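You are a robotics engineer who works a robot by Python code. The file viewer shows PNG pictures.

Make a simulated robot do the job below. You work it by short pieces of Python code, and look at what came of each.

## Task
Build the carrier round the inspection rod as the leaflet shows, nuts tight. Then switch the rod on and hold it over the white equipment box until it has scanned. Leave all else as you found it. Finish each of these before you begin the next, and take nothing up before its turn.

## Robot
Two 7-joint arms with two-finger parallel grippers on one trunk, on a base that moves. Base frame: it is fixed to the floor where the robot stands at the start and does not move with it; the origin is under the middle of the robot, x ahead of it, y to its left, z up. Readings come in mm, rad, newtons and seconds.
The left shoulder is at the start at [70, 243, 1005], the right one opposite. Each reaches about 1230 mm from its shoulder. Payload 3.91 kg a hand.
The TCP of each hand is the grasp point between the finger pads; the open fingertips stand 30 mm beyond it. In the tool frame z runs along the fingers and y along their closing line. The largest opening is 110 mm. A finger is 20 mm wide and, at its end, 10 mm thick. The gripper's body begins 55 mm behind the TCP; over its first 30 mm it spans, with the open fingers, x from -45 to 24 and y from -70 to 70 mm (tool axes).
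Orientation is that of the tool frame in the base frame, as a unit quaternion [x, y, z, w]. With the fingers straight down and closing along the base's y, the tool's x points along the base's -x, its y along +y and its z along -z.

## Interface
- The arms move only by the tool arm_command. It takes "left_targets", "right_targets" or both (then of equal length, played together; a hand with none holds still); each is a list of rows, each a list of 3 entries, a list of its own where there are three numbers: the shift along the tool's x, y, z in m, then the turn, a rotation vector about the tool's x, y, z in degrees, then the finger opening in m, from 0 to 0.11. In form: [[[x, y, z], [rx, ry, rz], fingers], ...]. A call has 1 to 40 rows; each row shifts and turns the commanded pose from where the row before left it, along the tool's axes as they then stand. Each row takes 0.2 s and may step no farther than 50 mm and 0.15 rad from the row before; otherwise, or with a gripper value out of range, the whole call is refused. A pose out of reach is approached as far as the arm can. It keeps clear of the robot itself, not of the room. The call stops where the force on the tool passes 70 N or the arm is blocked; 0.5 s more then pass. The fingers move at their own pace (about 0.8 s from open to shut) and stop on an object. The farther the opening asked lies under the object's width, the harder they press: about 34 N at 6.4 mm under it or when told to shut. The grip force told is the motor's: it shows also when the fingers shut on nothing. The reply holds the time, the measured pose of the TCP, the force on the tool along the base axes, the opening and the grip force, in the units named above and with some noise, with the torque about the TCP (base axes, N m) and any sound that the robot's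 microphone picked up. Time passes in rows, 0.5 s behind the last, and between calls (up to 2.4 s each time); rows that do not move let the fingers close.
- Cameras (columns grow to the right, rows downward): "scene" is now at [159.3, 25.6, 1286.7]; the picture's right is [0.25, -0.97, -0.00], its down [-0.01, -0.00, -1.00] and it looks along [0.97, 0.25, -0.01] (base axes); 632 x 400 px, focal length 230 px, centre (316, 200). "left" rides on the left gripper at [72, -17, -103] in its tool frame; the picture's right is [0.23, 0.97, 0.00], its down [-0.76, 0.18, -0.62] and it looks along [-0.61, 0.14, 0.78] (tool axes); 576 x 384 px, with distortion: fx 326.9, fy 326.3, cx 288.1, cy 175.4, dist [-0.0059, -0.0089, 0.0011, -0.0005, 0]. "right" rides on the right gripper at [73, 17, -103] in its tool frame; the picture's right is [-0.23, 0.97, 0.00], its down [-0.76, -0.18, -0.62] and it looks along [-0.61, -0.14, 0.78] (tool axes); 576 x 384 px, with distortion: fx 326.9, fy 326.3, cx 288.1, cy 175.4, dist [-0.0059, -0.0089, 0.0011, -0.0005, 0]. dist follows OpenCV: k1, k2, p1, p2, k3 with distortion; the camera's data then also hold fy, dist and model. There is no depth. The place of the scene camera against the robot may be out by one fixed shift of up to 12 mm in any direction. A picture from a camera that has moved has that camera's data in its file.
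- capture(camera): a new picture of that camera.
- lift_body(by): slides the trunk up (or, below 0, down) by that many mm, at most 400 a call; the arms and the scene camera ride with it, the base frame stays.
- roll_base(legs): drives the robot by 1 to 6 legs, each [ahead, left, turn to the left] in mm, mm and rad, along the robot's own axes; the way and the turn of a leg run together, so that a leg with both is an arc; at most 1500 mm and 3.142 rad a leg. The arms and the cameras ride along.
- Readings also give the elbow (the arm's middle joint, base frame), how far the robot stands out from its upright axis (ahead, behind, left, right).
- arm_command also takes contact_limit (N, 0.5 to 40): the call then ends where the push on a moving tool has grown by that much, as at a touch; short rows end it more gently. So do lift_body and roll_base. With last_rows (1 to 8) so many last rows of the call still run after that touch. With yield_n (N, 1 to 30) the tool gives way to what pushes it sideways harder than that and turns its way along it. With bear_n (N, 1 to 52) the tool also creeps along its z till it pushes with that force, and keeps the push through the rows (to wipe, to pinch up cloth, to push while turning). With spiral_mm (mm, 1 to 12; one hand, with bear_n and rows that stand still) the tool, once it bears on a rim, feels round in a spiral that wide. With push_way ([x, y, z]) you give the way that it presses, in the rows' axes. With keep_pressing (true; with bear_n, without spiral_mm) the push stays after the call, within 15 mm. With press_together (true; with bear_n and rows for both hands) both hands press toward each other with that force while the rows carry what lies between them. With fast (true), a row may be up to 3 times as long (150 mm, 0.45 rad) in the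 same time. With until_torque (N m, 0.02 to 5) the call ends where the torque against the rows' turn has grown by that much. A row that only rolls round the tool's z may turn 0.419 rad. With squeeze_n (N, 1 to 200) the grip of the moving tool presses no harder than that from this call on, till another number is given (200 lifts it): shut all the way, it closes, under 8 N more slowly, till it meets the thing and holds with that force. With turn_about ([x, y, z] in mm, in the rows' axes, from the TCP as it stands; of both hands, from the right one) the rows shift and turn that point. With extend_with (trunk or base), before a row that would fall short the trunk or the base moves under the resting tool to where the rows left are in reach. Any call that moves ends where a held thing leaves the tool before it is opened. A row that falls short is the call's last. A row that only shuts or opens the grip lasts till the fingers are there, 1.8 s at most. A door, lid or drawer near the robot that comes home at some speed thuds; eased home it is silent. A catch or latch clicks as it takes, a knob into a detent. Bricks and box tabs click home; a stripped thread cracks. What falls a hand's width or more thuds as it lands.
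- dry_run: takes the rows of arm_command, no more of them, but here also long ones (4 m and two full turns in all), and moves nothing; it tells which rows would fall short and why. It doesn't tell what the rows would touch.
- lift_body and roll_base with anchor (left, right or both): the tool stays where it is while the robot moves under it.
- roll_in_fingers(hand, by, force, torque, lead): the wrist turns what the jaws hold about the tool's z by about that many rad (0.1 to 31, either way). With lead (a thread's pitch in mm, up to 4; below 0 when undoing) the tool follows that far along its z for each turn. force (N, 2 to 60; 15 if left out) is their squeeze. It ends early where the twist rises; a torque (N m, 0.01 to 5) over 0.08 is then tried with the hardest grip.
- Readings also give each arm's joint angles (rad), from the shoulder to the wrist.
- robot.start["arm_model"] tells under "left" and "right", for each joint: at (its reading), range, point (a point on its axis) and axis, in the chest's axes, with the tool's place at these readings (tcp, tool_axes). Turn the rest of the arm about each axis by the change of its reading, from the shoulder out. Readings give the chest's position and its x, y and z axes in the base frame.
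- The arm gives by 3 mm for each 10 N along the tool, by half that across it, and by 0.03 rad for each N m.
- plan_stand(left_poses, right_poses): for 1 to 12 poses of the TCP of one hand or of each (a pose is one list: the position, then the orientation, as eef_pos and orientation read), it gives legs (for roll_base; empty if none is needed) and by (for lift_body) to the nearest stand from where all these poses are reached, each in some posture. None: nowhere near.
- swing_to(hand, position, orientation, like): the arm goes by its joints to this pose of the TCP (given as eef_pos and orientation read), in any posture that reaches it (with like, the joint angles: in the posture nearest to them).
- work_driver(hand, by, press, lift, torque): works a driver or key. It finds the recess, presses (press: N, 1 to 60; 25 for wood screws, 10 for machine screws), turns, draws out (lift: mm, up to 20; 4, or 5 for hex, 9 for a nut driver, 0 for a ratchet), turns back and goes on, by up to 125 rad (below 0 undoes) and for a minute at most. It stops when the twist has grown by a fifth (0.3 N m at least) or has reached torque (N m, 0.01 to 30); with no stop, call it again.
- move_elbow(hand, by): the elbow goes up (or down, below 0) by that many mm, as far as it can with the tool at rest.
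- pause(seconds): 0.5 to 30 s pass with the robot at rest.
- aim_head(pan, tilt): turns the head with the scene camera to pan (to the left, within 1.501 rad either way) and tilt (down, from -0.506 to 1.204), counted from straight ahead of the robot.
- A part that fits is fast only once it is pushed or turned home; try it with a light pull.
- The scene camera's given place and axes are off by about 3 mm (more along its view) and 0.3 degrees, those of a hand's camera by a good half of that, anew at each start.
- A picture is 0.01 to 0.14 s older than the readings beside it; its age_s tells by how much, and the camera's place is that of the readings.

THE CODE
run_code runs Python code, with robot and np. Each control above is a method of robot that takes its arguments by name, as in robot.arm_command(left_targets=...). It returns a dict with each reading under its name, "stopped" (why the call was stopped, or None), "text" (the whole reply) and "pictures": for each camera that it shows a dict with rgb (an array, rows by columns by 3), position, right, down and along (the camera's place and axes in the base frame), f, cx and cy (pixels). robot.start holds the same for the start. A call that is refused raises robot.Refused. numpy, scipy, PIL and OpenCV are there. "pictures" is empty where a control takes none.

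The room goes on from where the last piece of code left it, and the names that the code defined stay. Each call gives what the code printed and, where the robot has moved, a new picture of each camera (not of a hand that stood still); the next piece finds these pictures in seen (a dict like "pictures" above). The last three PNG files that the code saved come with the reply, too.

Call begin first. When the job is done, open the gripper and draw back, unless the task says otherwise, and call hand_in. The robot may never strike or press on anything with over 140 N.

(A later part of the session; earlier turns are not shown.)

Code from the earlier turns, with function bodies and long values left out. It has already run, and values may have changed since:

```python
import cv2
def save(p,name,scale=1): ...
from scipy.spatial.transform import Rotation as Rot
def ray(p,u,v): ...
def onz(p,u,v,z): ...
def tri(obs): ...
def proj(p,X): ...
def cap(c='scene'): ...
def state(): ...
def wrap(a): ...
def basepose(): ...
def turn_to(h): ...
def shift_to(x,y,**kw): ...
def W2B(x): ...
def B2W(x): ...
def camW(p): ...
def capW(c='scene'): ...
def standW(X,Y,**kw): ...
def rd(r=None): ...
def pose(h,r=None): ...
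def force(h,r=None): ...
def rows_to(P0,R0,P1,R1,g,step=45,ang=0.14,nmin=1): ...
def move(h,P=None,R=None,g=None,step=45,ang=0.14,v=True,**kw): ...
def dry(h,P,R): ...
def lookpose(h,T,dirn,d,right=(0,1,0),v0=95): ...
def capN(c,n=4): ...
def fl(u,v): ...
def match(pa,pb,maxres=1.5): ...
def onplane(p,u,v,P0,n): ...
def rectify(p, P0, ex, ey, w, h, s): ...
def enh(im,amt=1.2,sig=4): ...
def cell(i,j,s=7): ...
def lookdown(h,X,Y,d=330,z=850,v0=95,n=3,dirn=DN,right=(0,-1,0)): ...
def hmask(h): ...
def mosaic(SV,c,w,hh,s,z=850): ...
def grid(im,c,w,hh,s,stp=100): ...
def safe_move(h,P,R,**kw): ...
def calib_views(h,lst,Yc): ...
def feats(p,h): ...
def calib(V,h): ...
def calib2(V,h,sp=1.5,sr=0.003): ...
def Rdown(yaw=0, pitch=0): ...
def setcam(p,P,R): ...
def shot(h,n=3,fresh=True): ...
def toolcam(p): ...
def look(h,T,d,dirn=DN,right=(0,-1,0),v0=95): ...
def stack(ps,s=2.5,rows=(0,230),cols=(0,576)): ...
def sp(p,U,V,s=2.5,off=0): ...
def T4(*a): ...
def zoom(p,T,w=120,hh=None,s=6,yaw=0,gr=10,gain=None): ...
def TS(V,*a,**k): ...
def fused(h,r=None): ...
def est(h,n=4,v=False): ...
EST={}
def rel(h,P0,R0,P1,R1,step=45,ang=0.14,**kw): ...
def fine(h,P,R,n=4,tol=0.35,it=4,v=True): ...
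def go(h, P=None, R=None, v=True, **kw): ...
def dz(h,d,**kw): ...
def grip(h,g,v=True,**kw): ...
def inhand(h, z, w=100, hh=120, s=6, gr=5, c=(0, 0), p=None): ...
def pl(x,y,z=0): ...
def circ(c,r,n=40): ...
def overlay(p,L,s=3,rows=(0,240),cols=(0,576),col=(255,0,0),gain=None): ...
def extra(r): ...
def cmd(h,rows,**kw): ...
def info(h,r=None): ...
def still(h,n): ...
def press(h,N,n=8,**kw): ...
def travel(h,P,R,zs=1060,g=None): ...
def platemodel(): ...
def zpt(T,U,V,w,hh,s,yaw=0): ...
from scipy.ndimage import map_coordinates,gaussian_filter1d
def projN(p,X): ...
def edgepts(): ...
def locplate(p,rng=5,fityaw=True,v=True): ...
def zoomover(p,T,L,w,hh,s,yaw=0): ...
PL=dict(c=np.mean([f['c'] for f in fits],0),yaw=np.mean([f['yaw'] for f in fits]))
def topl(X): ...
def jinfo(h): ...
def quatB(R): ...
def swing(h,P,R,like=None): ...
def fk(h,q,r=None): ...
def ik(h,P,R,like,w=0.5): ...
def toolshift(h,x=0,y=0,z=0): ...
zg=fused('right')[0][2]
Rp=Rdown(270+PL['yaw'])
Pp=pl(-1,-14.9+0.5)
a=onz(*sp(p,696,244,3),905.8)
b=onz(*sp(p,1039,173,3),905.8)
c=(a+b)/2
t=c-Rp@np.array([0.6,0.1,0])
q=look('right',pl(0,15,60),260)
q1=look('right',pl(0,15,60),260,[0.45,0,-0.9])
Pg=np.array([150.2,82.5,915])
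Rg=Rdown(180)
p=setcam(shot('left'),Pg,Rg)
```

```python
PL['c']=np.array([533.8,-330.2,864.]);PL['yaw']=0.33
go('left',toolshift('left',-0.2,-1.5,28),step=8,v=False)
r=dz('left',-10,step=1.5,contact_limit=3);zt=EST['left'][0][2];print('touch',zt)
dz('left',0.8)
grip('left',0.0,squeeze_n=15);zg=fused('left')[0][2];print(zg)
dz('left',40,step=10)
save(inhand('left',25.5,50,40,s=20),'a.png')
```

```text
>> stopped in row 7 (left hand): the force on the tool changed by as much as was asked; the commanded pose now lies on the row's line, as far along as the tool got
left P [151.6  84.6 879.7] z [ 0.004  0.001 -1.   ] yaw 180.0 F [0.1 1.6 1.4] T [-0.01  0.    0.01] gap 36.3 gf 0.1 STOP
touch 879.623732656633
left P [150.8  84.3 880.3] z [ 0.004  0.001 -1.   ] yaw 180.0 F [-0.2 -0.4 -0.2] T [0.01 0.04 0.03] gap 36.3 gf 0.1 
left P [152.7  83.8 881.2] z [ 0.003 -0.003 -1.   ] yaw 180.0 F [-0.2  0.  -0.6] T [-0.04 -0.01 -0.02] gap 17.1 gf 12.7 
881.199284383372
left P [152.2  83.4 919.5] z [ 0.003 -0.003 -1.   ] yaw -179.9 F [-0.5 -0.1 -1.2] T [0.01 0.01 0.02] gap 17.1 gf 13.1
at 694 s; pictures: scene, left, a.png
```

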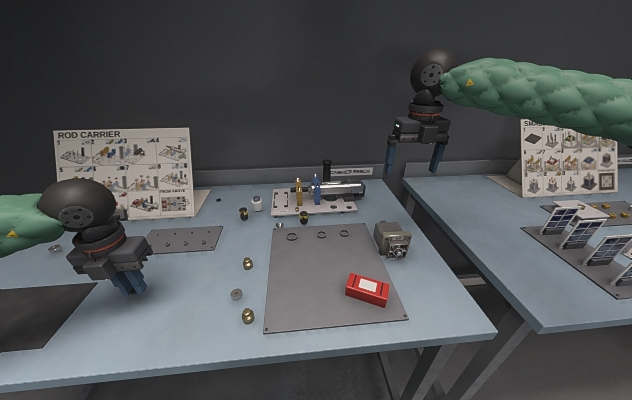

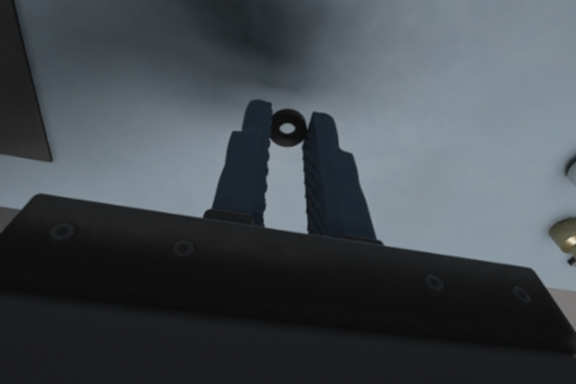

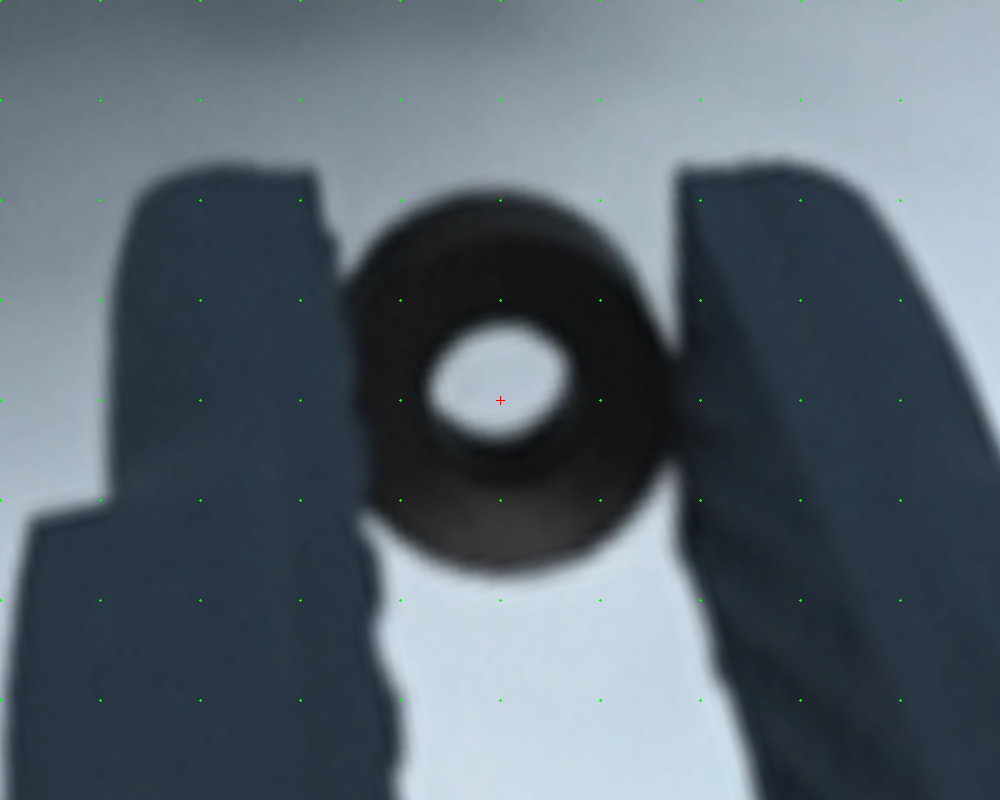

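```python
STUD=dict(A=(-35.4,49.8,59,73),B=(35.4,49.8,59,73),C=(-35.4,-14.9,71,85),D=(35.4,-14.9,71,85))
def studview(h,k,p,zbase=None,s=16,w=44):
    x,y,zc,zt=STUD[k];zc=zbase or zc;T=pl(x,y,zc);R=p['TR'];yaw=np.degrees(np.arctan2(R[1,0],R[0,0]))
    L=[circ(pl(x,y,zc),4),circ(pl(x,y,zt-3),3),circ(pl(x,y,zt),1.5)]
    a=zoom(p,T,w,w,s,yaw,gr=5);b=zoomover(p,T,L,w,w,s,yaw)
    return np.hstack([a,b])
def hover(h,k,off,zb,R,gap=22,zs=1050):
    x,y,zc,zt=STUD[k];P=pl(x,y,zt+gap+zb)-R@np.array([off[0],off[1],0])
    travel(h,P,R,zs=zs);fine(h,P,R);jinfo(h)
    p=setcam(shot(h),P,R);return p
Rp=Rdown(180)
p=hover('left','D',(-0.8,0.4),31,Rp);locplate(p)
save(studview('left','D',p),'a.png');save(overlay(p,platemodel()),'b.png')
```

```text
fine 3 [-0.37  0.06 -0.91] 0.37
left [ 1.67  0.16 -1.51  1.1  -1.53  1.67  0.94] elbow [ 233.   42. 1142.]
plate fit [-2.09 -0.47] 0.53 inl 81 / 90 nx 42 ny 39
at 715 s; pictures: scene, left, a.png, b.png
```

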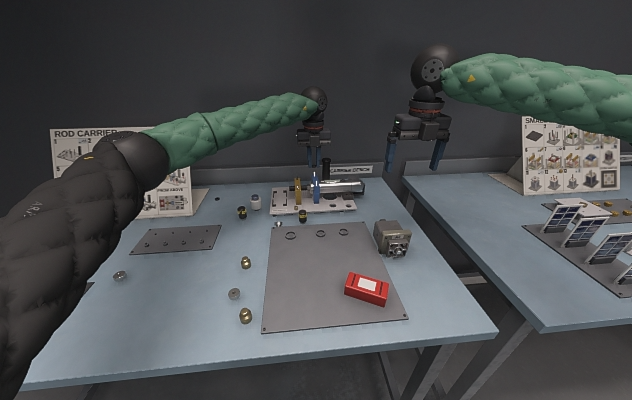

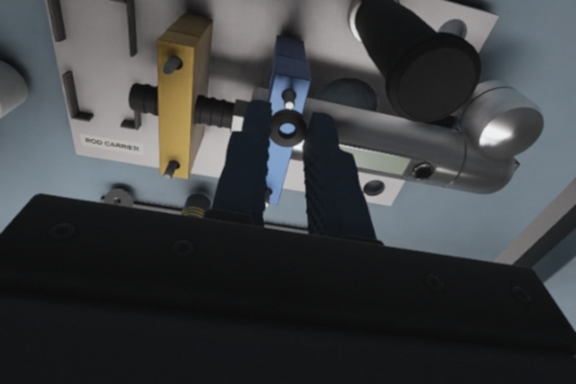

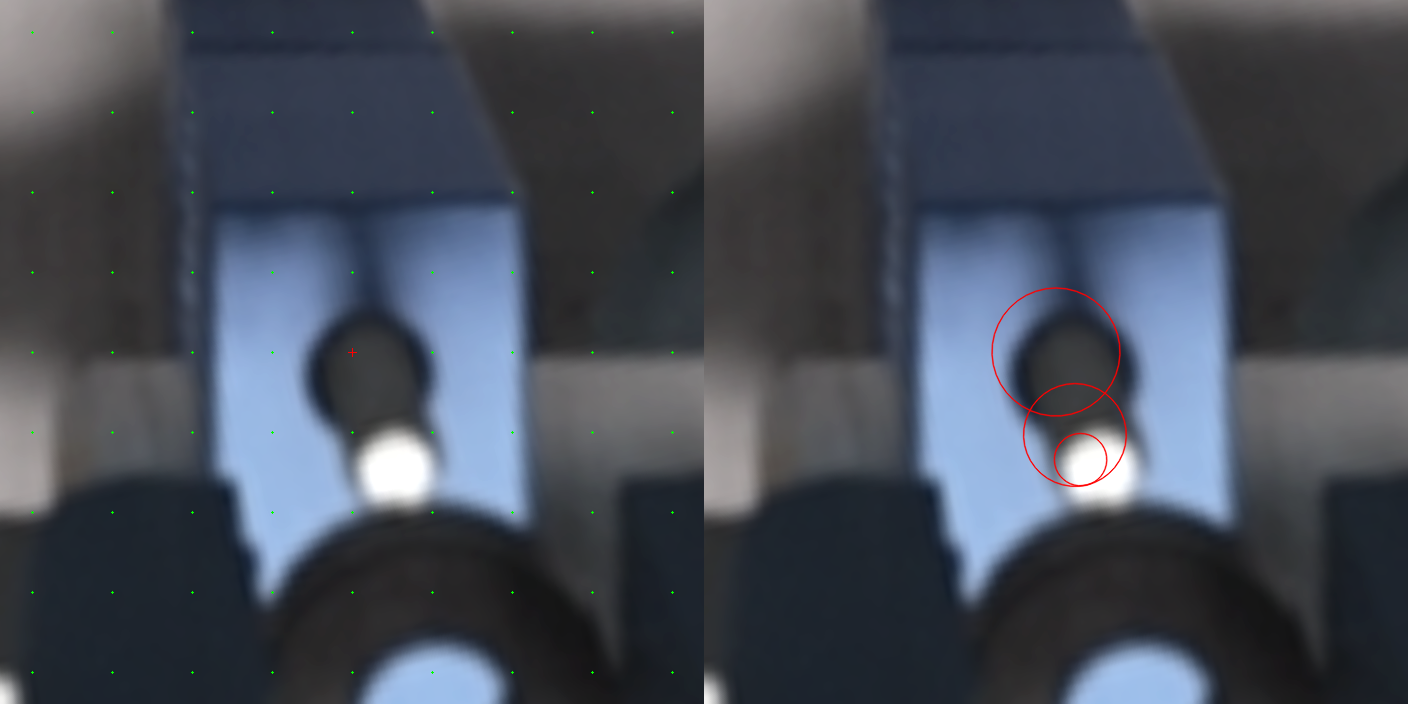

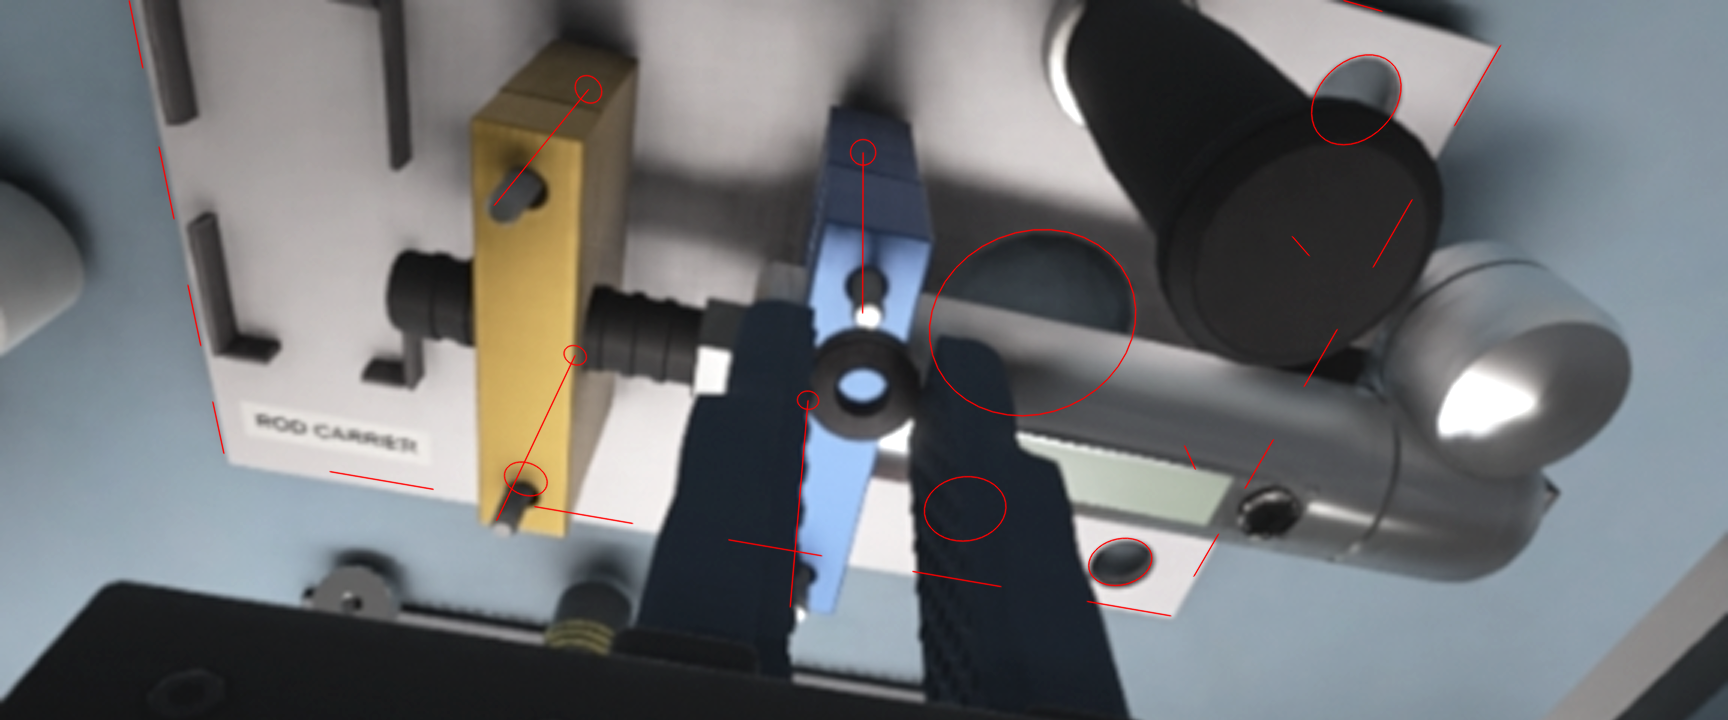

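```python
go('left',toolshift('left',-1.0,1.1,16),step=8,v=False)
r=dz('left',-24,step=2,contact_limit=3)
save(inhand('left',25.5,50,40,s=16),'a.png')
```

```text
>> stopped in row 7 (left hand): the force on the tool changed by as much as was asked; the commanded pose now lies on the row's line, as far along as the tool got
left P [ 569.7 -344.9  974.8] z [ 0.005 -0.003 -1.   ] yaw 180.0 F [ 2.9 -0.9 -1.4] T [-0.   -0.08  0.  ] gap 17.1 gf 13.2 STOP
at 719 s; pictures: scene, left, a.png
```

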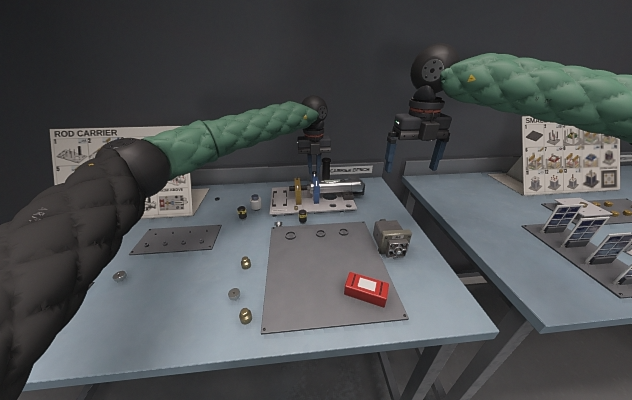

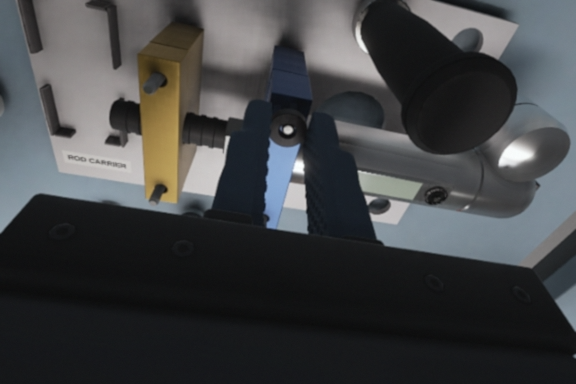

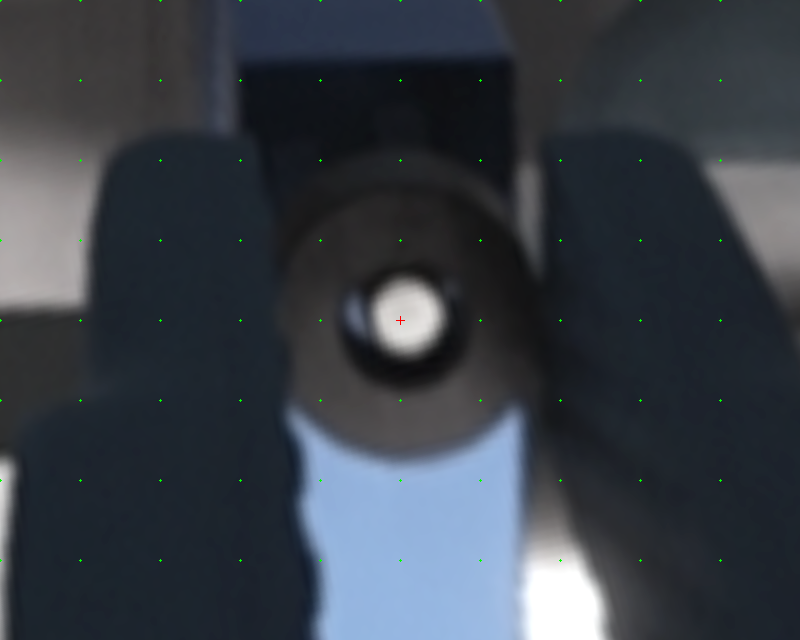

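```python
go('left',toolshift('left',0.7,0.2,0),v=False)
r=dz('left',-12,step=2,contact_limit=4)
a=inhand('left',25.5,50,40,s=14)
if EST['left'][0][2]<968:
    grip('left',0.03);dz('left',40,step=10)
    p=shot('left');save(np.hstack([a,zoom(p,pl(35.4,-14.9,75),50,40,14)]),'a.png')
```

```text
>> stopped in row 6 (left hand): the force on the tool changed by as much as was asked; the commanded pose now lies on the row's line, as far along as the tool got
left P [ 569.1 -344.6  967.1] z [ 0.008 -0.003 -1.   ] yaw 180.0 F [1.2 0.6 0.5] T [ 0.01 -0.04 -0.02] gap 17.1 gf 13.6 STOP
left P [ 569.3 -346.1  966. ] z [ 0.006 -0.    -1.   ] yaw 180.0 F [ 0.2 -0.4  0.2] T [ 0.01  0.03 -0.02] gap 30.1 gf 0.0 
left P [ 569.1 -344.6 1005.9] z [ 0.006 -0.    -1.   ] yaw 180.0 F [-0.1  0.  -0.3] T [ 0.03 -0.01 -0.04] gap 30.1 gf 0.1
at 724 s; pictures: scene, left, a.png
```

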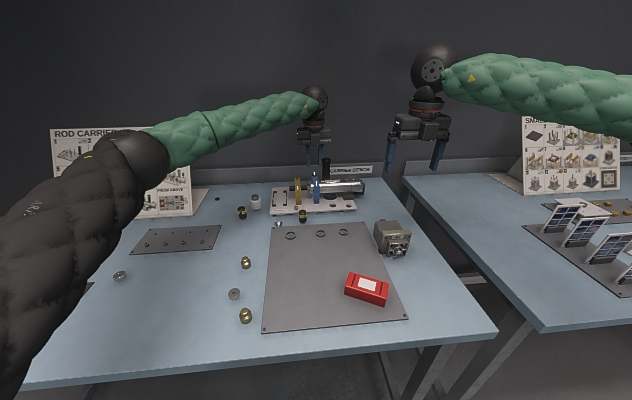

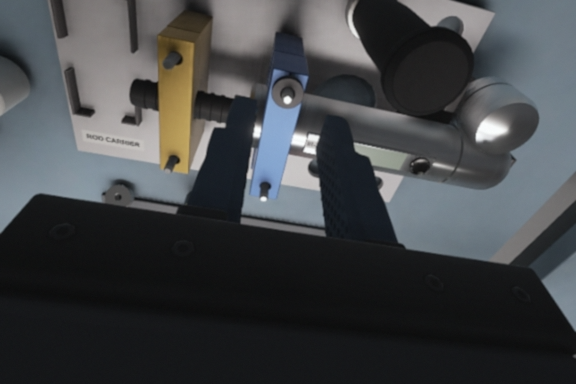

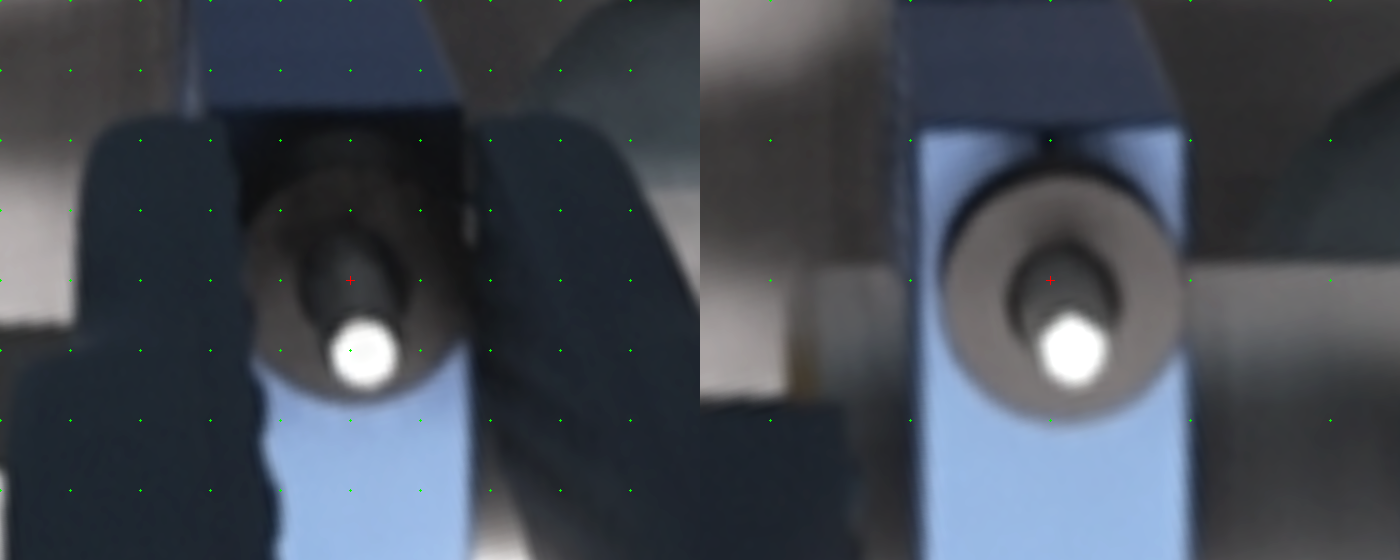

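```python
def circfit(p,T,rs,rng=6,st=0.2,s=10,arc=None):
    # rs: list of (radius, sign[, weight]); sign +1: brighter outside, -1 darker outside, 0 either
    w=2*(max(r[0] for r in rs)+rng+3);w=float(np.ceil(w))
    im=rectify(p,T,[0,-1,0],[-1,0,0],w,w,s).astype(np.float32).mean(2);im=np.log(im+12)
    im=cv2.GaussianBlur(im,(0,0),2);gx=cv2.Sobel(im,cv2.CV_32F,1,0);gy=cv2.Sobel(im,cv2.CV_32F,0,1)
    d=np.arange(-rng,rng+1e-6,st);DX,DY=np.meshgrid(d,d);sc=np.zeros_like(DX);t=np.linspace(0,2*np.pi,48,endpoint=False)
    for r in rs:
        U=(w/2+DX[...,None]+r[0]*np.cos(t))*s-.5;V=(w/2+DY[...,None]+r[0]*np.sin(t))*s-.5
        g=map_coordinates(gx,[V,U],order=1)*np.cos(t)+map_coordinates(gy,[V,U],order=1)*np.sin(t)
        g=np.abs(g) if r[1]==0 else g*r[1]
        sc+=np.tanh(g/0.25).mean(-1)
    k=np.unravel_index(sc.argmax(),sc.shape)
    return np.array(T,float)+[-DY[k],-DX[k],0],sc.max()
def showc(p,C,rs,w=50,hh=40,s=12):
    return zoomover(p,C,[circ(C,r) for r in rs],w,hh,s)
def findwasher(h,XY,R,zs=1050):
    Pg=np.array([*XY,915.]);travel(h,Pg,R,zs=zs,g=0.036);fine(h,Pg,R);jinfo(h)
    p=setcam(shot(h),Pg,R);C,sc=circfit(p,[*XY,854.3],[(8.6,1),(3.9,0)]);print(C,sc)
    return C,showc(p,C,(8.6,3.9))
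EST['left']=fused('left');go('left',[400,-100,1050],v=False)
C,im=findwasher('left',(314,296),Rdown(180));save(im,'a.png')
```

```text
fine 3 [ 0.44 -0.22  0.54] 0.36
left [ 1.53  1.35 -1.48  1.86 -1.57  1.62  0.52] elbow [-141.  512. 1087.]
[315.6 294.4 854.3] 0.982579645600218
at 744 s; pictures: scene, left, a.png
```

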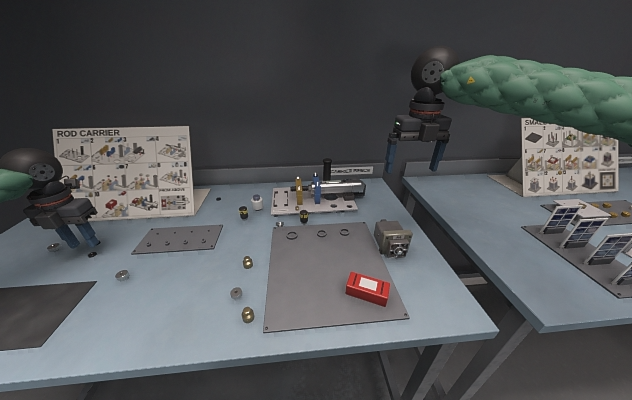

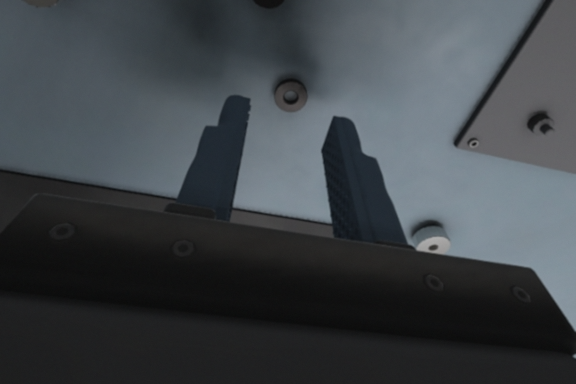

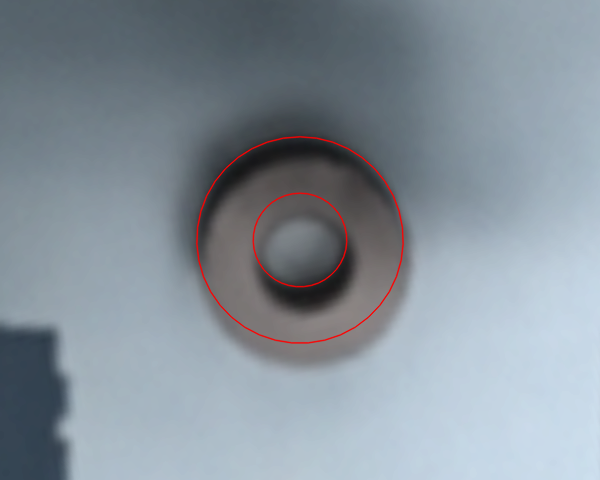

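```python
def pickwasher(h,C):
    go(h,[C[0],C[1],888],step=8,v=False)
    r=dz(h,-11,step=1.5,contact_limit=3,v=False);zt=EST[h][0][2];print('touch',zt,bool(r['stopped']))
    dz(h,0.7,v=False);grip(h,0.0,squeeze_n=15)
    dz(h,40,step=10,v=False);p=shot(h);q=toolcam(p)
    # bright hole in tool frame
    s=20;im=rectify(q,[0,0,28.5],[0,1,0],[-1,0,0],14,14,s).astype(float).mean(2)
    m=(im>(im.min()+im[100:180,100:180].max())/2).astype(np.uint8);n,lab,st,ce=cv2.connectedComponentsWithStats(m)
    k=1+np.argmin(np.linalg.norm(ce[1:]-140,axis=1));off=(-( (ce[k][1]+.5)/s-7),(ce[k][0]+.5)/s-7);print('in hand',np.round(off,2),st[k,4]/400)
    return off,inhand(h,28.5,44,44,s=16,p=p)
off,a=pickwasher('left',C+[-1.8,-0.4,0])
go('left',[314,296,1000],v=False);go('left',[380,-50,1050],v=False)
p=hover('left','C',off,31,Rp)
save(a,'a.png');save(studview('left','C',p),'b.png')
```

```text
>> stopped in row 8 (left hand): the force on the tool changed by as much as was asked; the commanded pose now lies on the row's line, as far along as the tool got
touch 880.2700752277558 True
left P [313.3 293.8 880.6] z [-0.01   0.002 -1.   ] yaw 179.8 F [-0.2  0.6  0.4] T [-0.   -0.01  0.01] gap 17.4 gf 12.5 
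in hand [-0.32  0.5 ] 28.6475
fine 1 [-0.23 -0.49  0.29] 0.11
left [ 1.66  0.24 -1.49  1.34 -1.52  1.68  1.1 ] elbow [ 229.   86. 1140.]
at 765 s; pictures: scene, left, a.png, b.png
```

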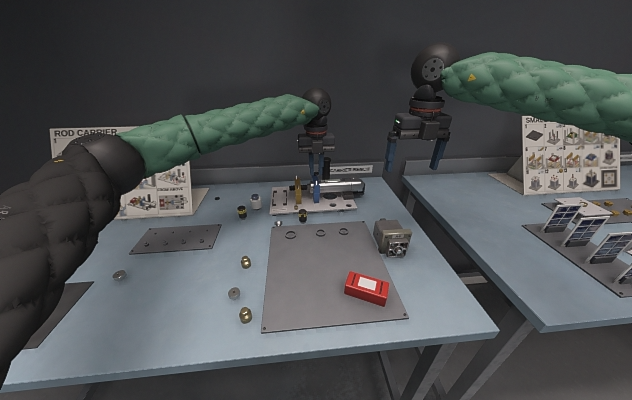

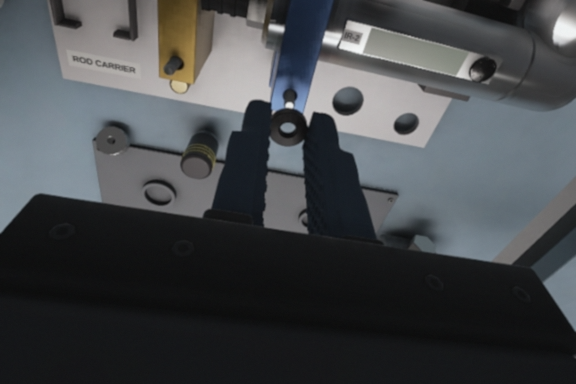

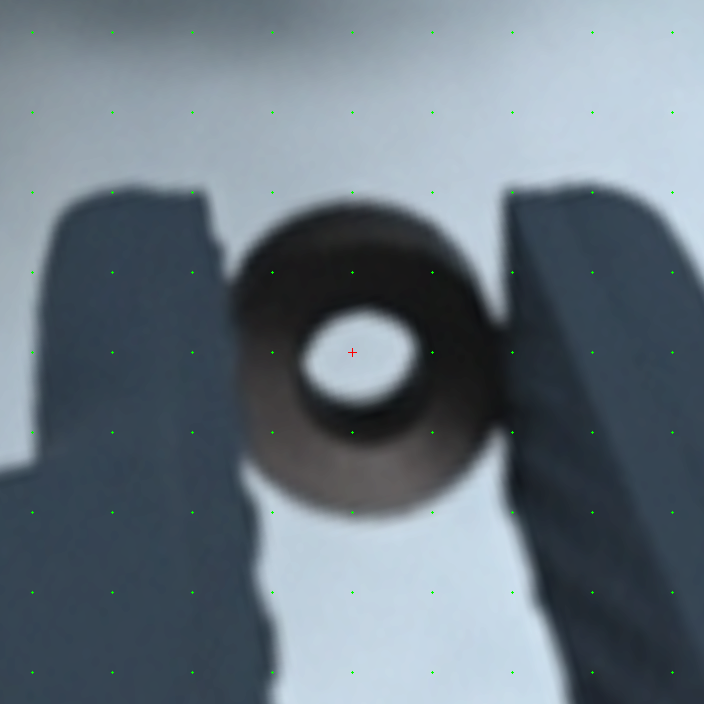

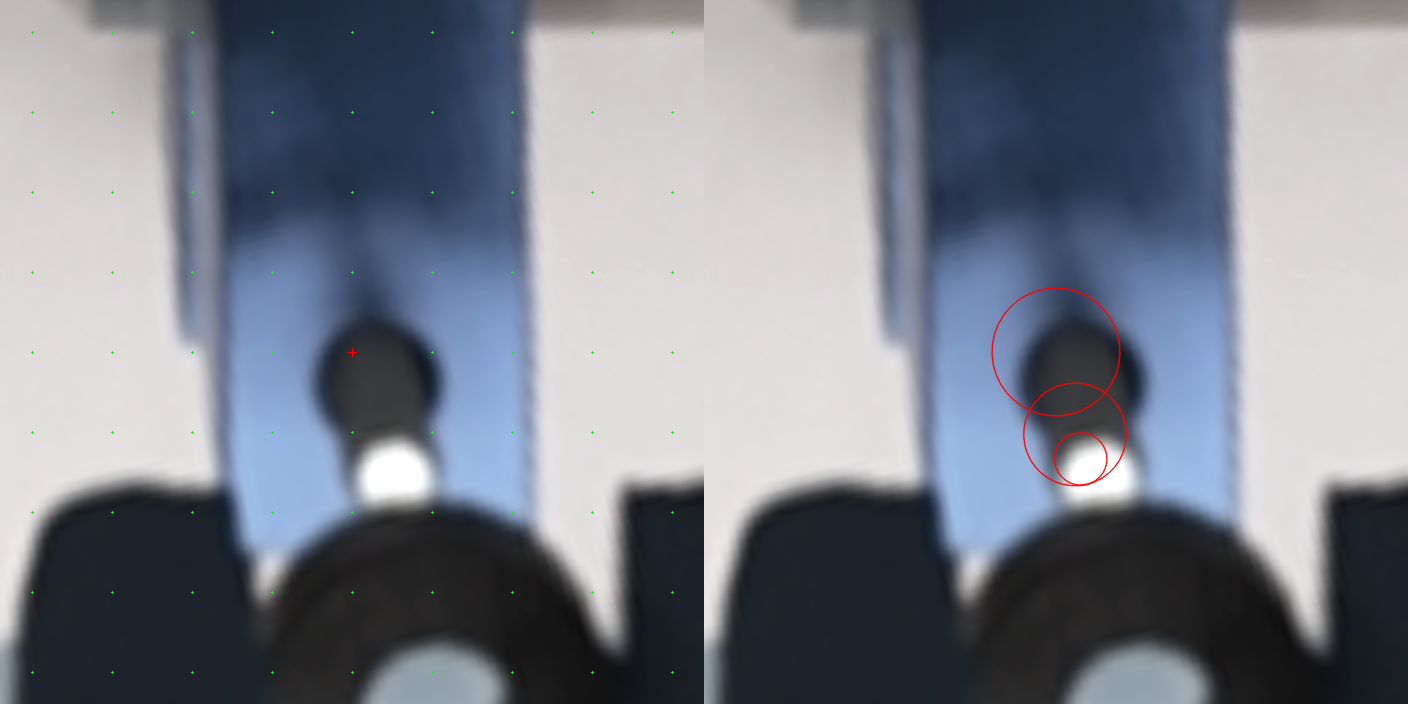

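```python
def slide(h,zend,lim=4,tries=4,tol=2.0):
    for i in range(tries):
        r=dz(h,zend-3-EST[h][0][2],step=2,contact_limit=lim)
        if EST[h][0][2]<zend+tol: return True
        r=rd(robot.pause(seconds=1));F=force(h);print('F',F)
        f=F[:2];n=np.linalg.norm(f)
        if n<1.2: return False
        go(h,EST[h][0]+np.r_[f/n*0.6,0],v=False)
    return False
go('left',toolshift('left',-0.8,1.1,16),step=8,v=False)
ok=slide('left',966)
if ok:
    grip('left',0.03);dz('left',40,step=10,v=False)
    p=shot('left');a=zoom(p,pl(-35.4,-14.9,75),50,40,12)
    EST['left']=fused('left');go('left',[498,-345,1050],v=False);go('left',[400,-100,1050],v=False)
    def findwasher(h,XY,R,zs=1050):
        Pg=np.array([*XY,915.]);travel(h,Pg,R,zs=zs,g=0.036);fine(h,Pg,R,it=2);jinfo(h)
        p=setcam(shot(h),Pg,R);C,sc=circfit(p,[*XY,850.2],[(8.6,1),(3.9,0)]);print(C,sc)
        return C,showc(p,C,(8.6,3.9))
    C,im=findwasher('left',(362,315),Rdown(180));save(np.hstack([a,im]),'a.png')
```

```text
>> stopped in row 12 (left hand): the force on the tool changed by as much as was asked; the commanded pose now lies on the row's line, as far along as the tool got
left P [ 496.9 -345.6  966.4] z [ 0.001 -0.002 -1.   ] yaw 180.0 F [-0.5 -1.  -0.3] T [ 0.02  0.03 -0.01] gap 17.4 gf 12.3 STOP
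left P [ 497.4 -345.6  965.2] z [ 0.  0. -1.] yaw 180.0 F [ 0.5 -1.   0.2] T [-0.01 -0.02  0.04] gap 30.4 gf 0.1 
fine 0 [ 0.61  0.52 -0.25] 0.18
left [ 1.55  1.28 -1.49  1.73 -1.57  1.63  0.46] elbow [-111.  500. 1086.]
[363.  315.6 850.2] 0.9365120622399901
at 783 s; pictures: scene, left, a.png
```

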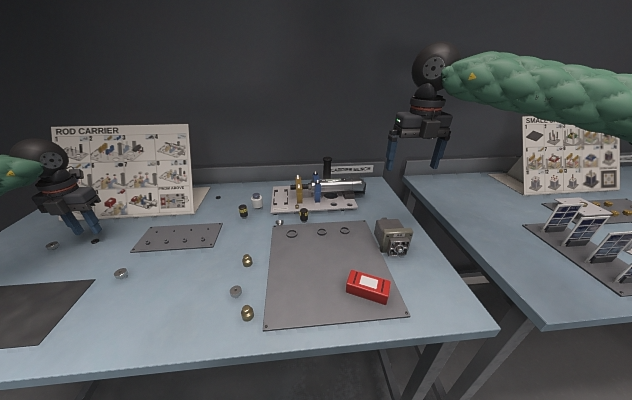

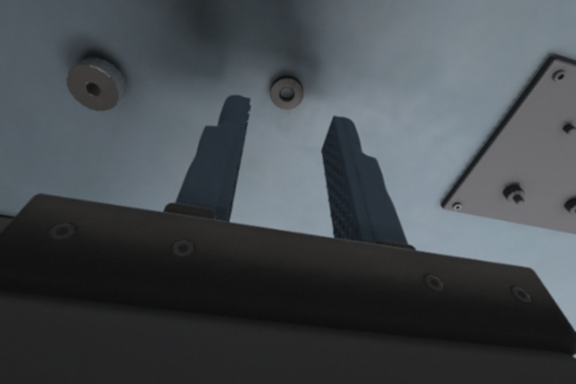

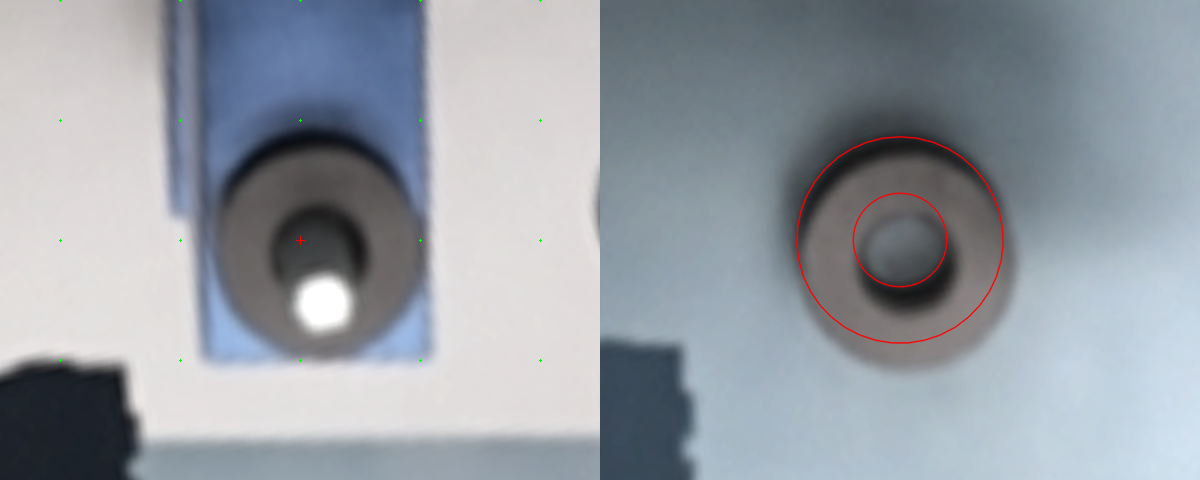

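```python
off,a=pickwasher('left',C+[0,-0.2,0])
go('left',[350,296,1000],v=False);go('left',[380,-50,1050],v=False)
p=hover('left','B',off,31,Rp)
save(np.hstack([a,studview('left','B',p)]),'b.png')
```

```text
>> stopped in row 8 (left hand): the force on the tool changed by as much as was asked; the commanded pose now lies on the row's line, as far along as the tool got
touch 879.3397130385756 True
left P [363.  316.2 881.2] z [-0.006  0.    -1.   ] yaw -179.6 F [-0.4 -0.2  0.3] T [-0.01 -0.04 -0.01] gap 16.0 gf 13.8 
in hand [0.16 0.41] 28.7
fine 1 [-0.01 -0.04  0.57] 0.16
left [ 1.63  0.26 -1.48  1.18 -1.57  1.69  0.92] elbow [ 229.   96. 1132.]
at 806 s; pictures: scene, left
```

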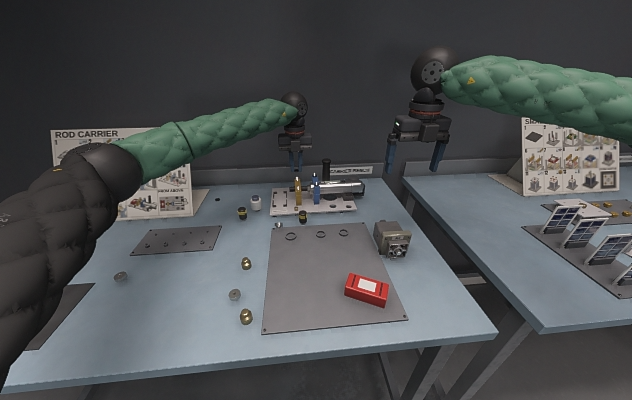

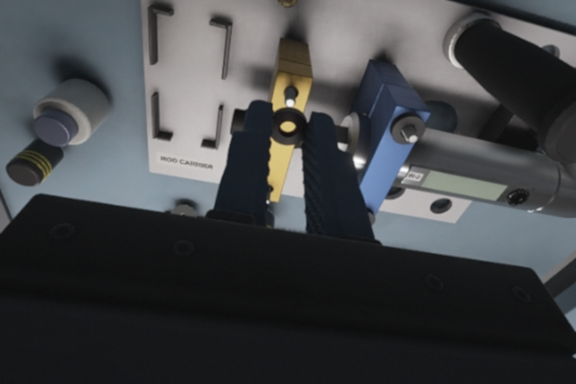

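```python
save(a,'a.png');save(studview('left','B',p),'c.png')
```

```text
at 806 s; pictures: a.png, c.png
```

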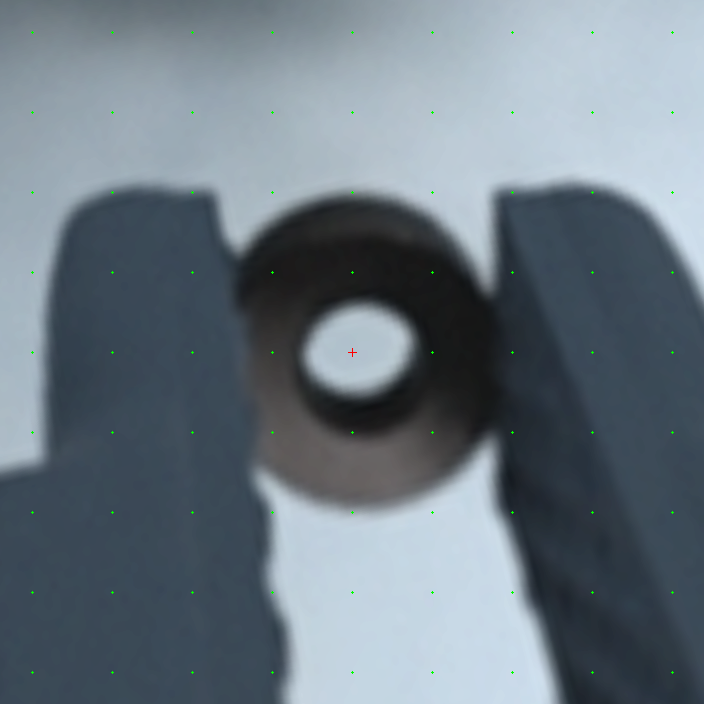

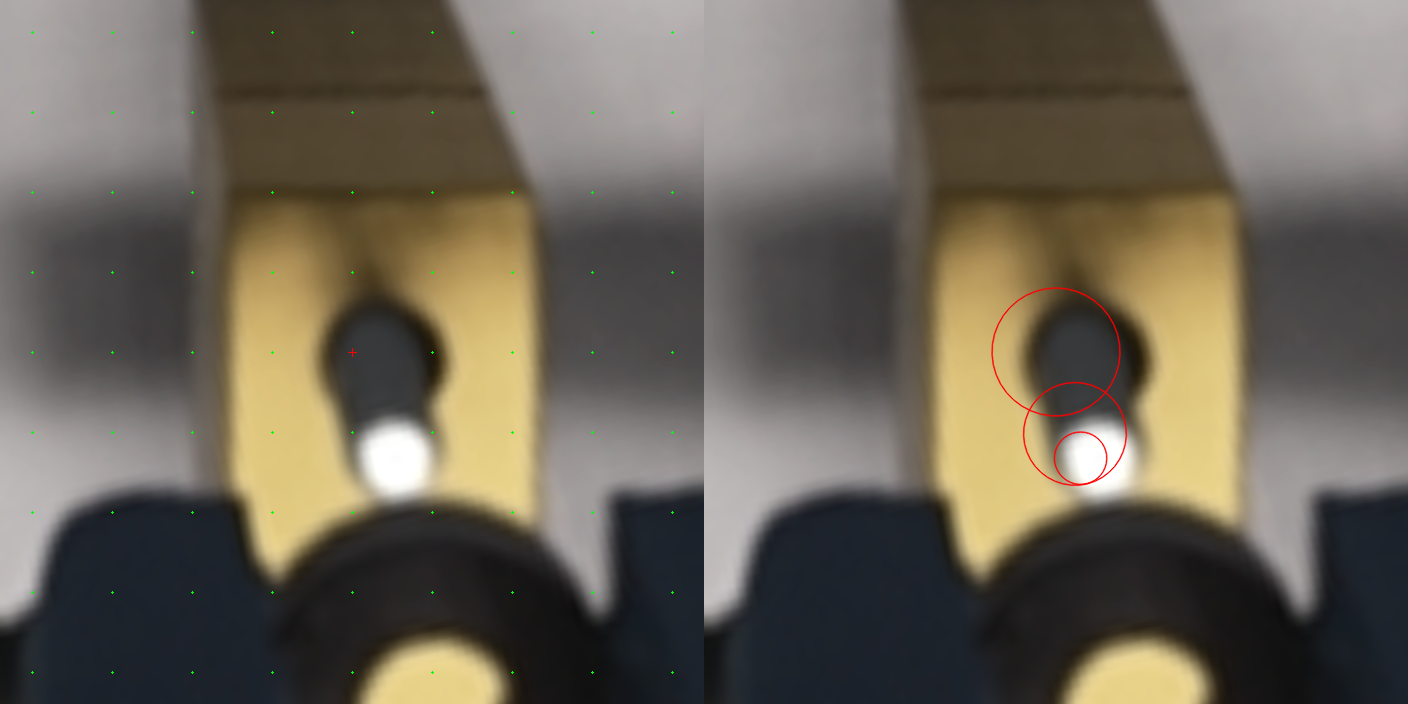

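```python
go('left',toolshift('left',0.2,1.15,16),step=8,v=False)
ok=slide('left',954)
if ok:
    grip('left',0.03);dz('left',40,step=10,v=False)
    p=shot('left');a=zoom(p,pl(35.4,49.8,63),50,40,12);save(a,'a.png')
    EST['left']=fused('left');go('left',[560,-280,1060],v=False);go('left',[380,-50,1080],v=False);go('left',[300,330,1120],v=False);jinfo('left')
    Rw=Rot.from_euler('x',5,degrees=True).as_matrix()@Rdown(95);print(Rw[:,2])
    travel('right',[500,-200,1100],Rdown(120),zs=1100,g=0.036);jinfo('right')
    print(dry('right',[582,-30,1000],Rw))
```

```text
>> stopped in row 12 (left hand): the force on the tool changed by as much as was asked; the commanded pose now lies on the row's line, as far along as the tool got
left P [ 571.2 -281.   954.8] z [-0.001  0.007 -1.   ] yaw 180.0 F [-0.5 -0.2  2.8] T [-0.02 -0.02  0.05] gap 16.0 gf 13.8 STOP
left P [ 568.8 -280.6  953. ] z [-0.004  0.007 -1.   ] yaw 180.0 F [-0.1 -0.1  0.3] T [-0.02  0.   -0.01] gap 30.0 gf 0.0 
left [ 1.78  1.33 -1.4   1.77 -1.44  1.93  0.46] elbow [-142.  510. 1132.]
[ 0.     0.087 -0.996]
right [ 1.91  0.29 -1.7   1.33 -1.26  1.61  2.07] elbow [ 198. -614. 1264.]
every row is in reach
at 823 s; pictures: scene, right, left, a.png
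```

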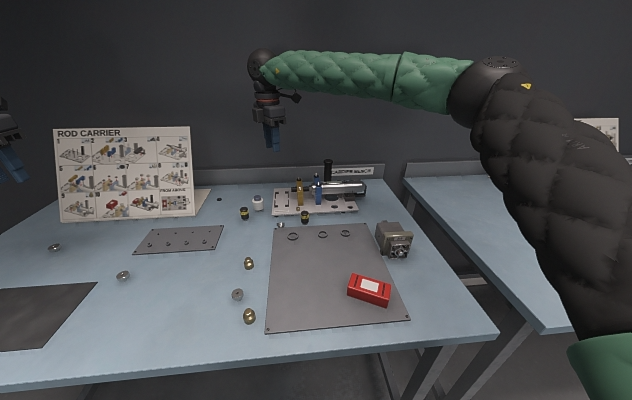

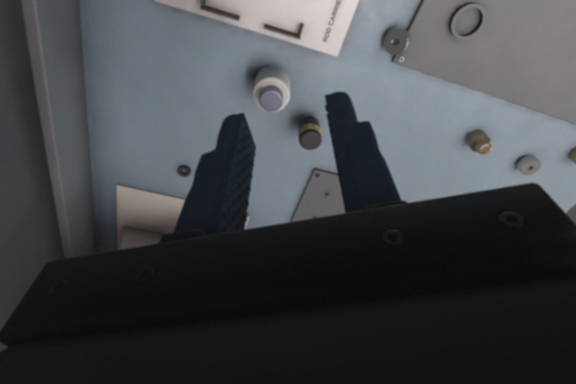

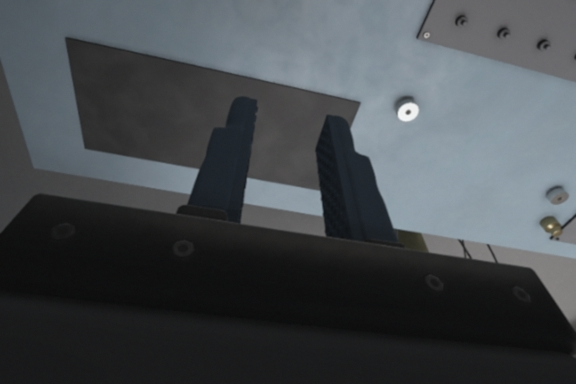

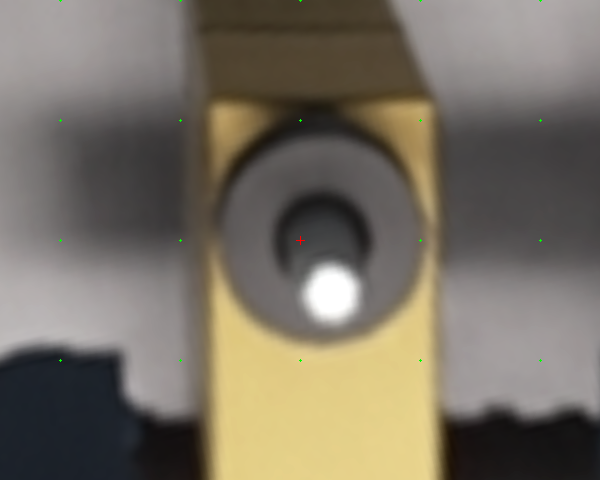

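```python
go('right',[582,-25,1050],Rw);go('right',[582,-25,915],step=15,contact_limit=4);jinfo('right')
Pg=np.array([582,20,915.]);go('right',Pg,step=8,contact_limit=3);fine('right',Pg,Rw,it=2)
p=setcam(shot('right'),Pg,Rw);C,sc=circfit(p,[582,27,850.2],[(8.6,1),(3.9,0)]);print(C,sc)
save(showc(p,C,(8.6,3.9)),'a.png')
ps=capN('scene',3);save(cv2.resize(ps['rgb'][90:240,130:330],None,fx=5,fy=5,interpolation=cv2.INTER_CUBIC),'b.png')
```

```text
right P [ 582.6  -28.2 1049.8] z [ 0.003  0.082 -0.997] yaw 94.9 F [ 0.1  0.8 -0.5] T [ 0.03  0.04 -0.01] gap 35.8 gf 0.2 
right P [582.7 -27.1 914.8] z [ 0.005  0.084 -0.996] yaw 95.1 F [ 0.8  0.6 -1. ] T [ 0.01  0.03 -0.01] gap 35.8 gf 0.2 
right [ 1.68 -0.08 -1.77  0.85 -1.31  1.41  2.38] elbow [ 229. -416. 1146.]
right P [580.6  17.2 914.4] z [ 0.007  0.084 -0.996] yaw 95.1 F [-0.1 -0.1 -0.2] T [-0.02 -0.03  0.01] gap 35.8 gf 0.3 
fine 1 [ 0.66 -0.13 -0.5 ] 0.4
[579.8  27.8 850.2] 0.891411602806089
at 841 s; pictures: scene, right, a.png, b.png
```

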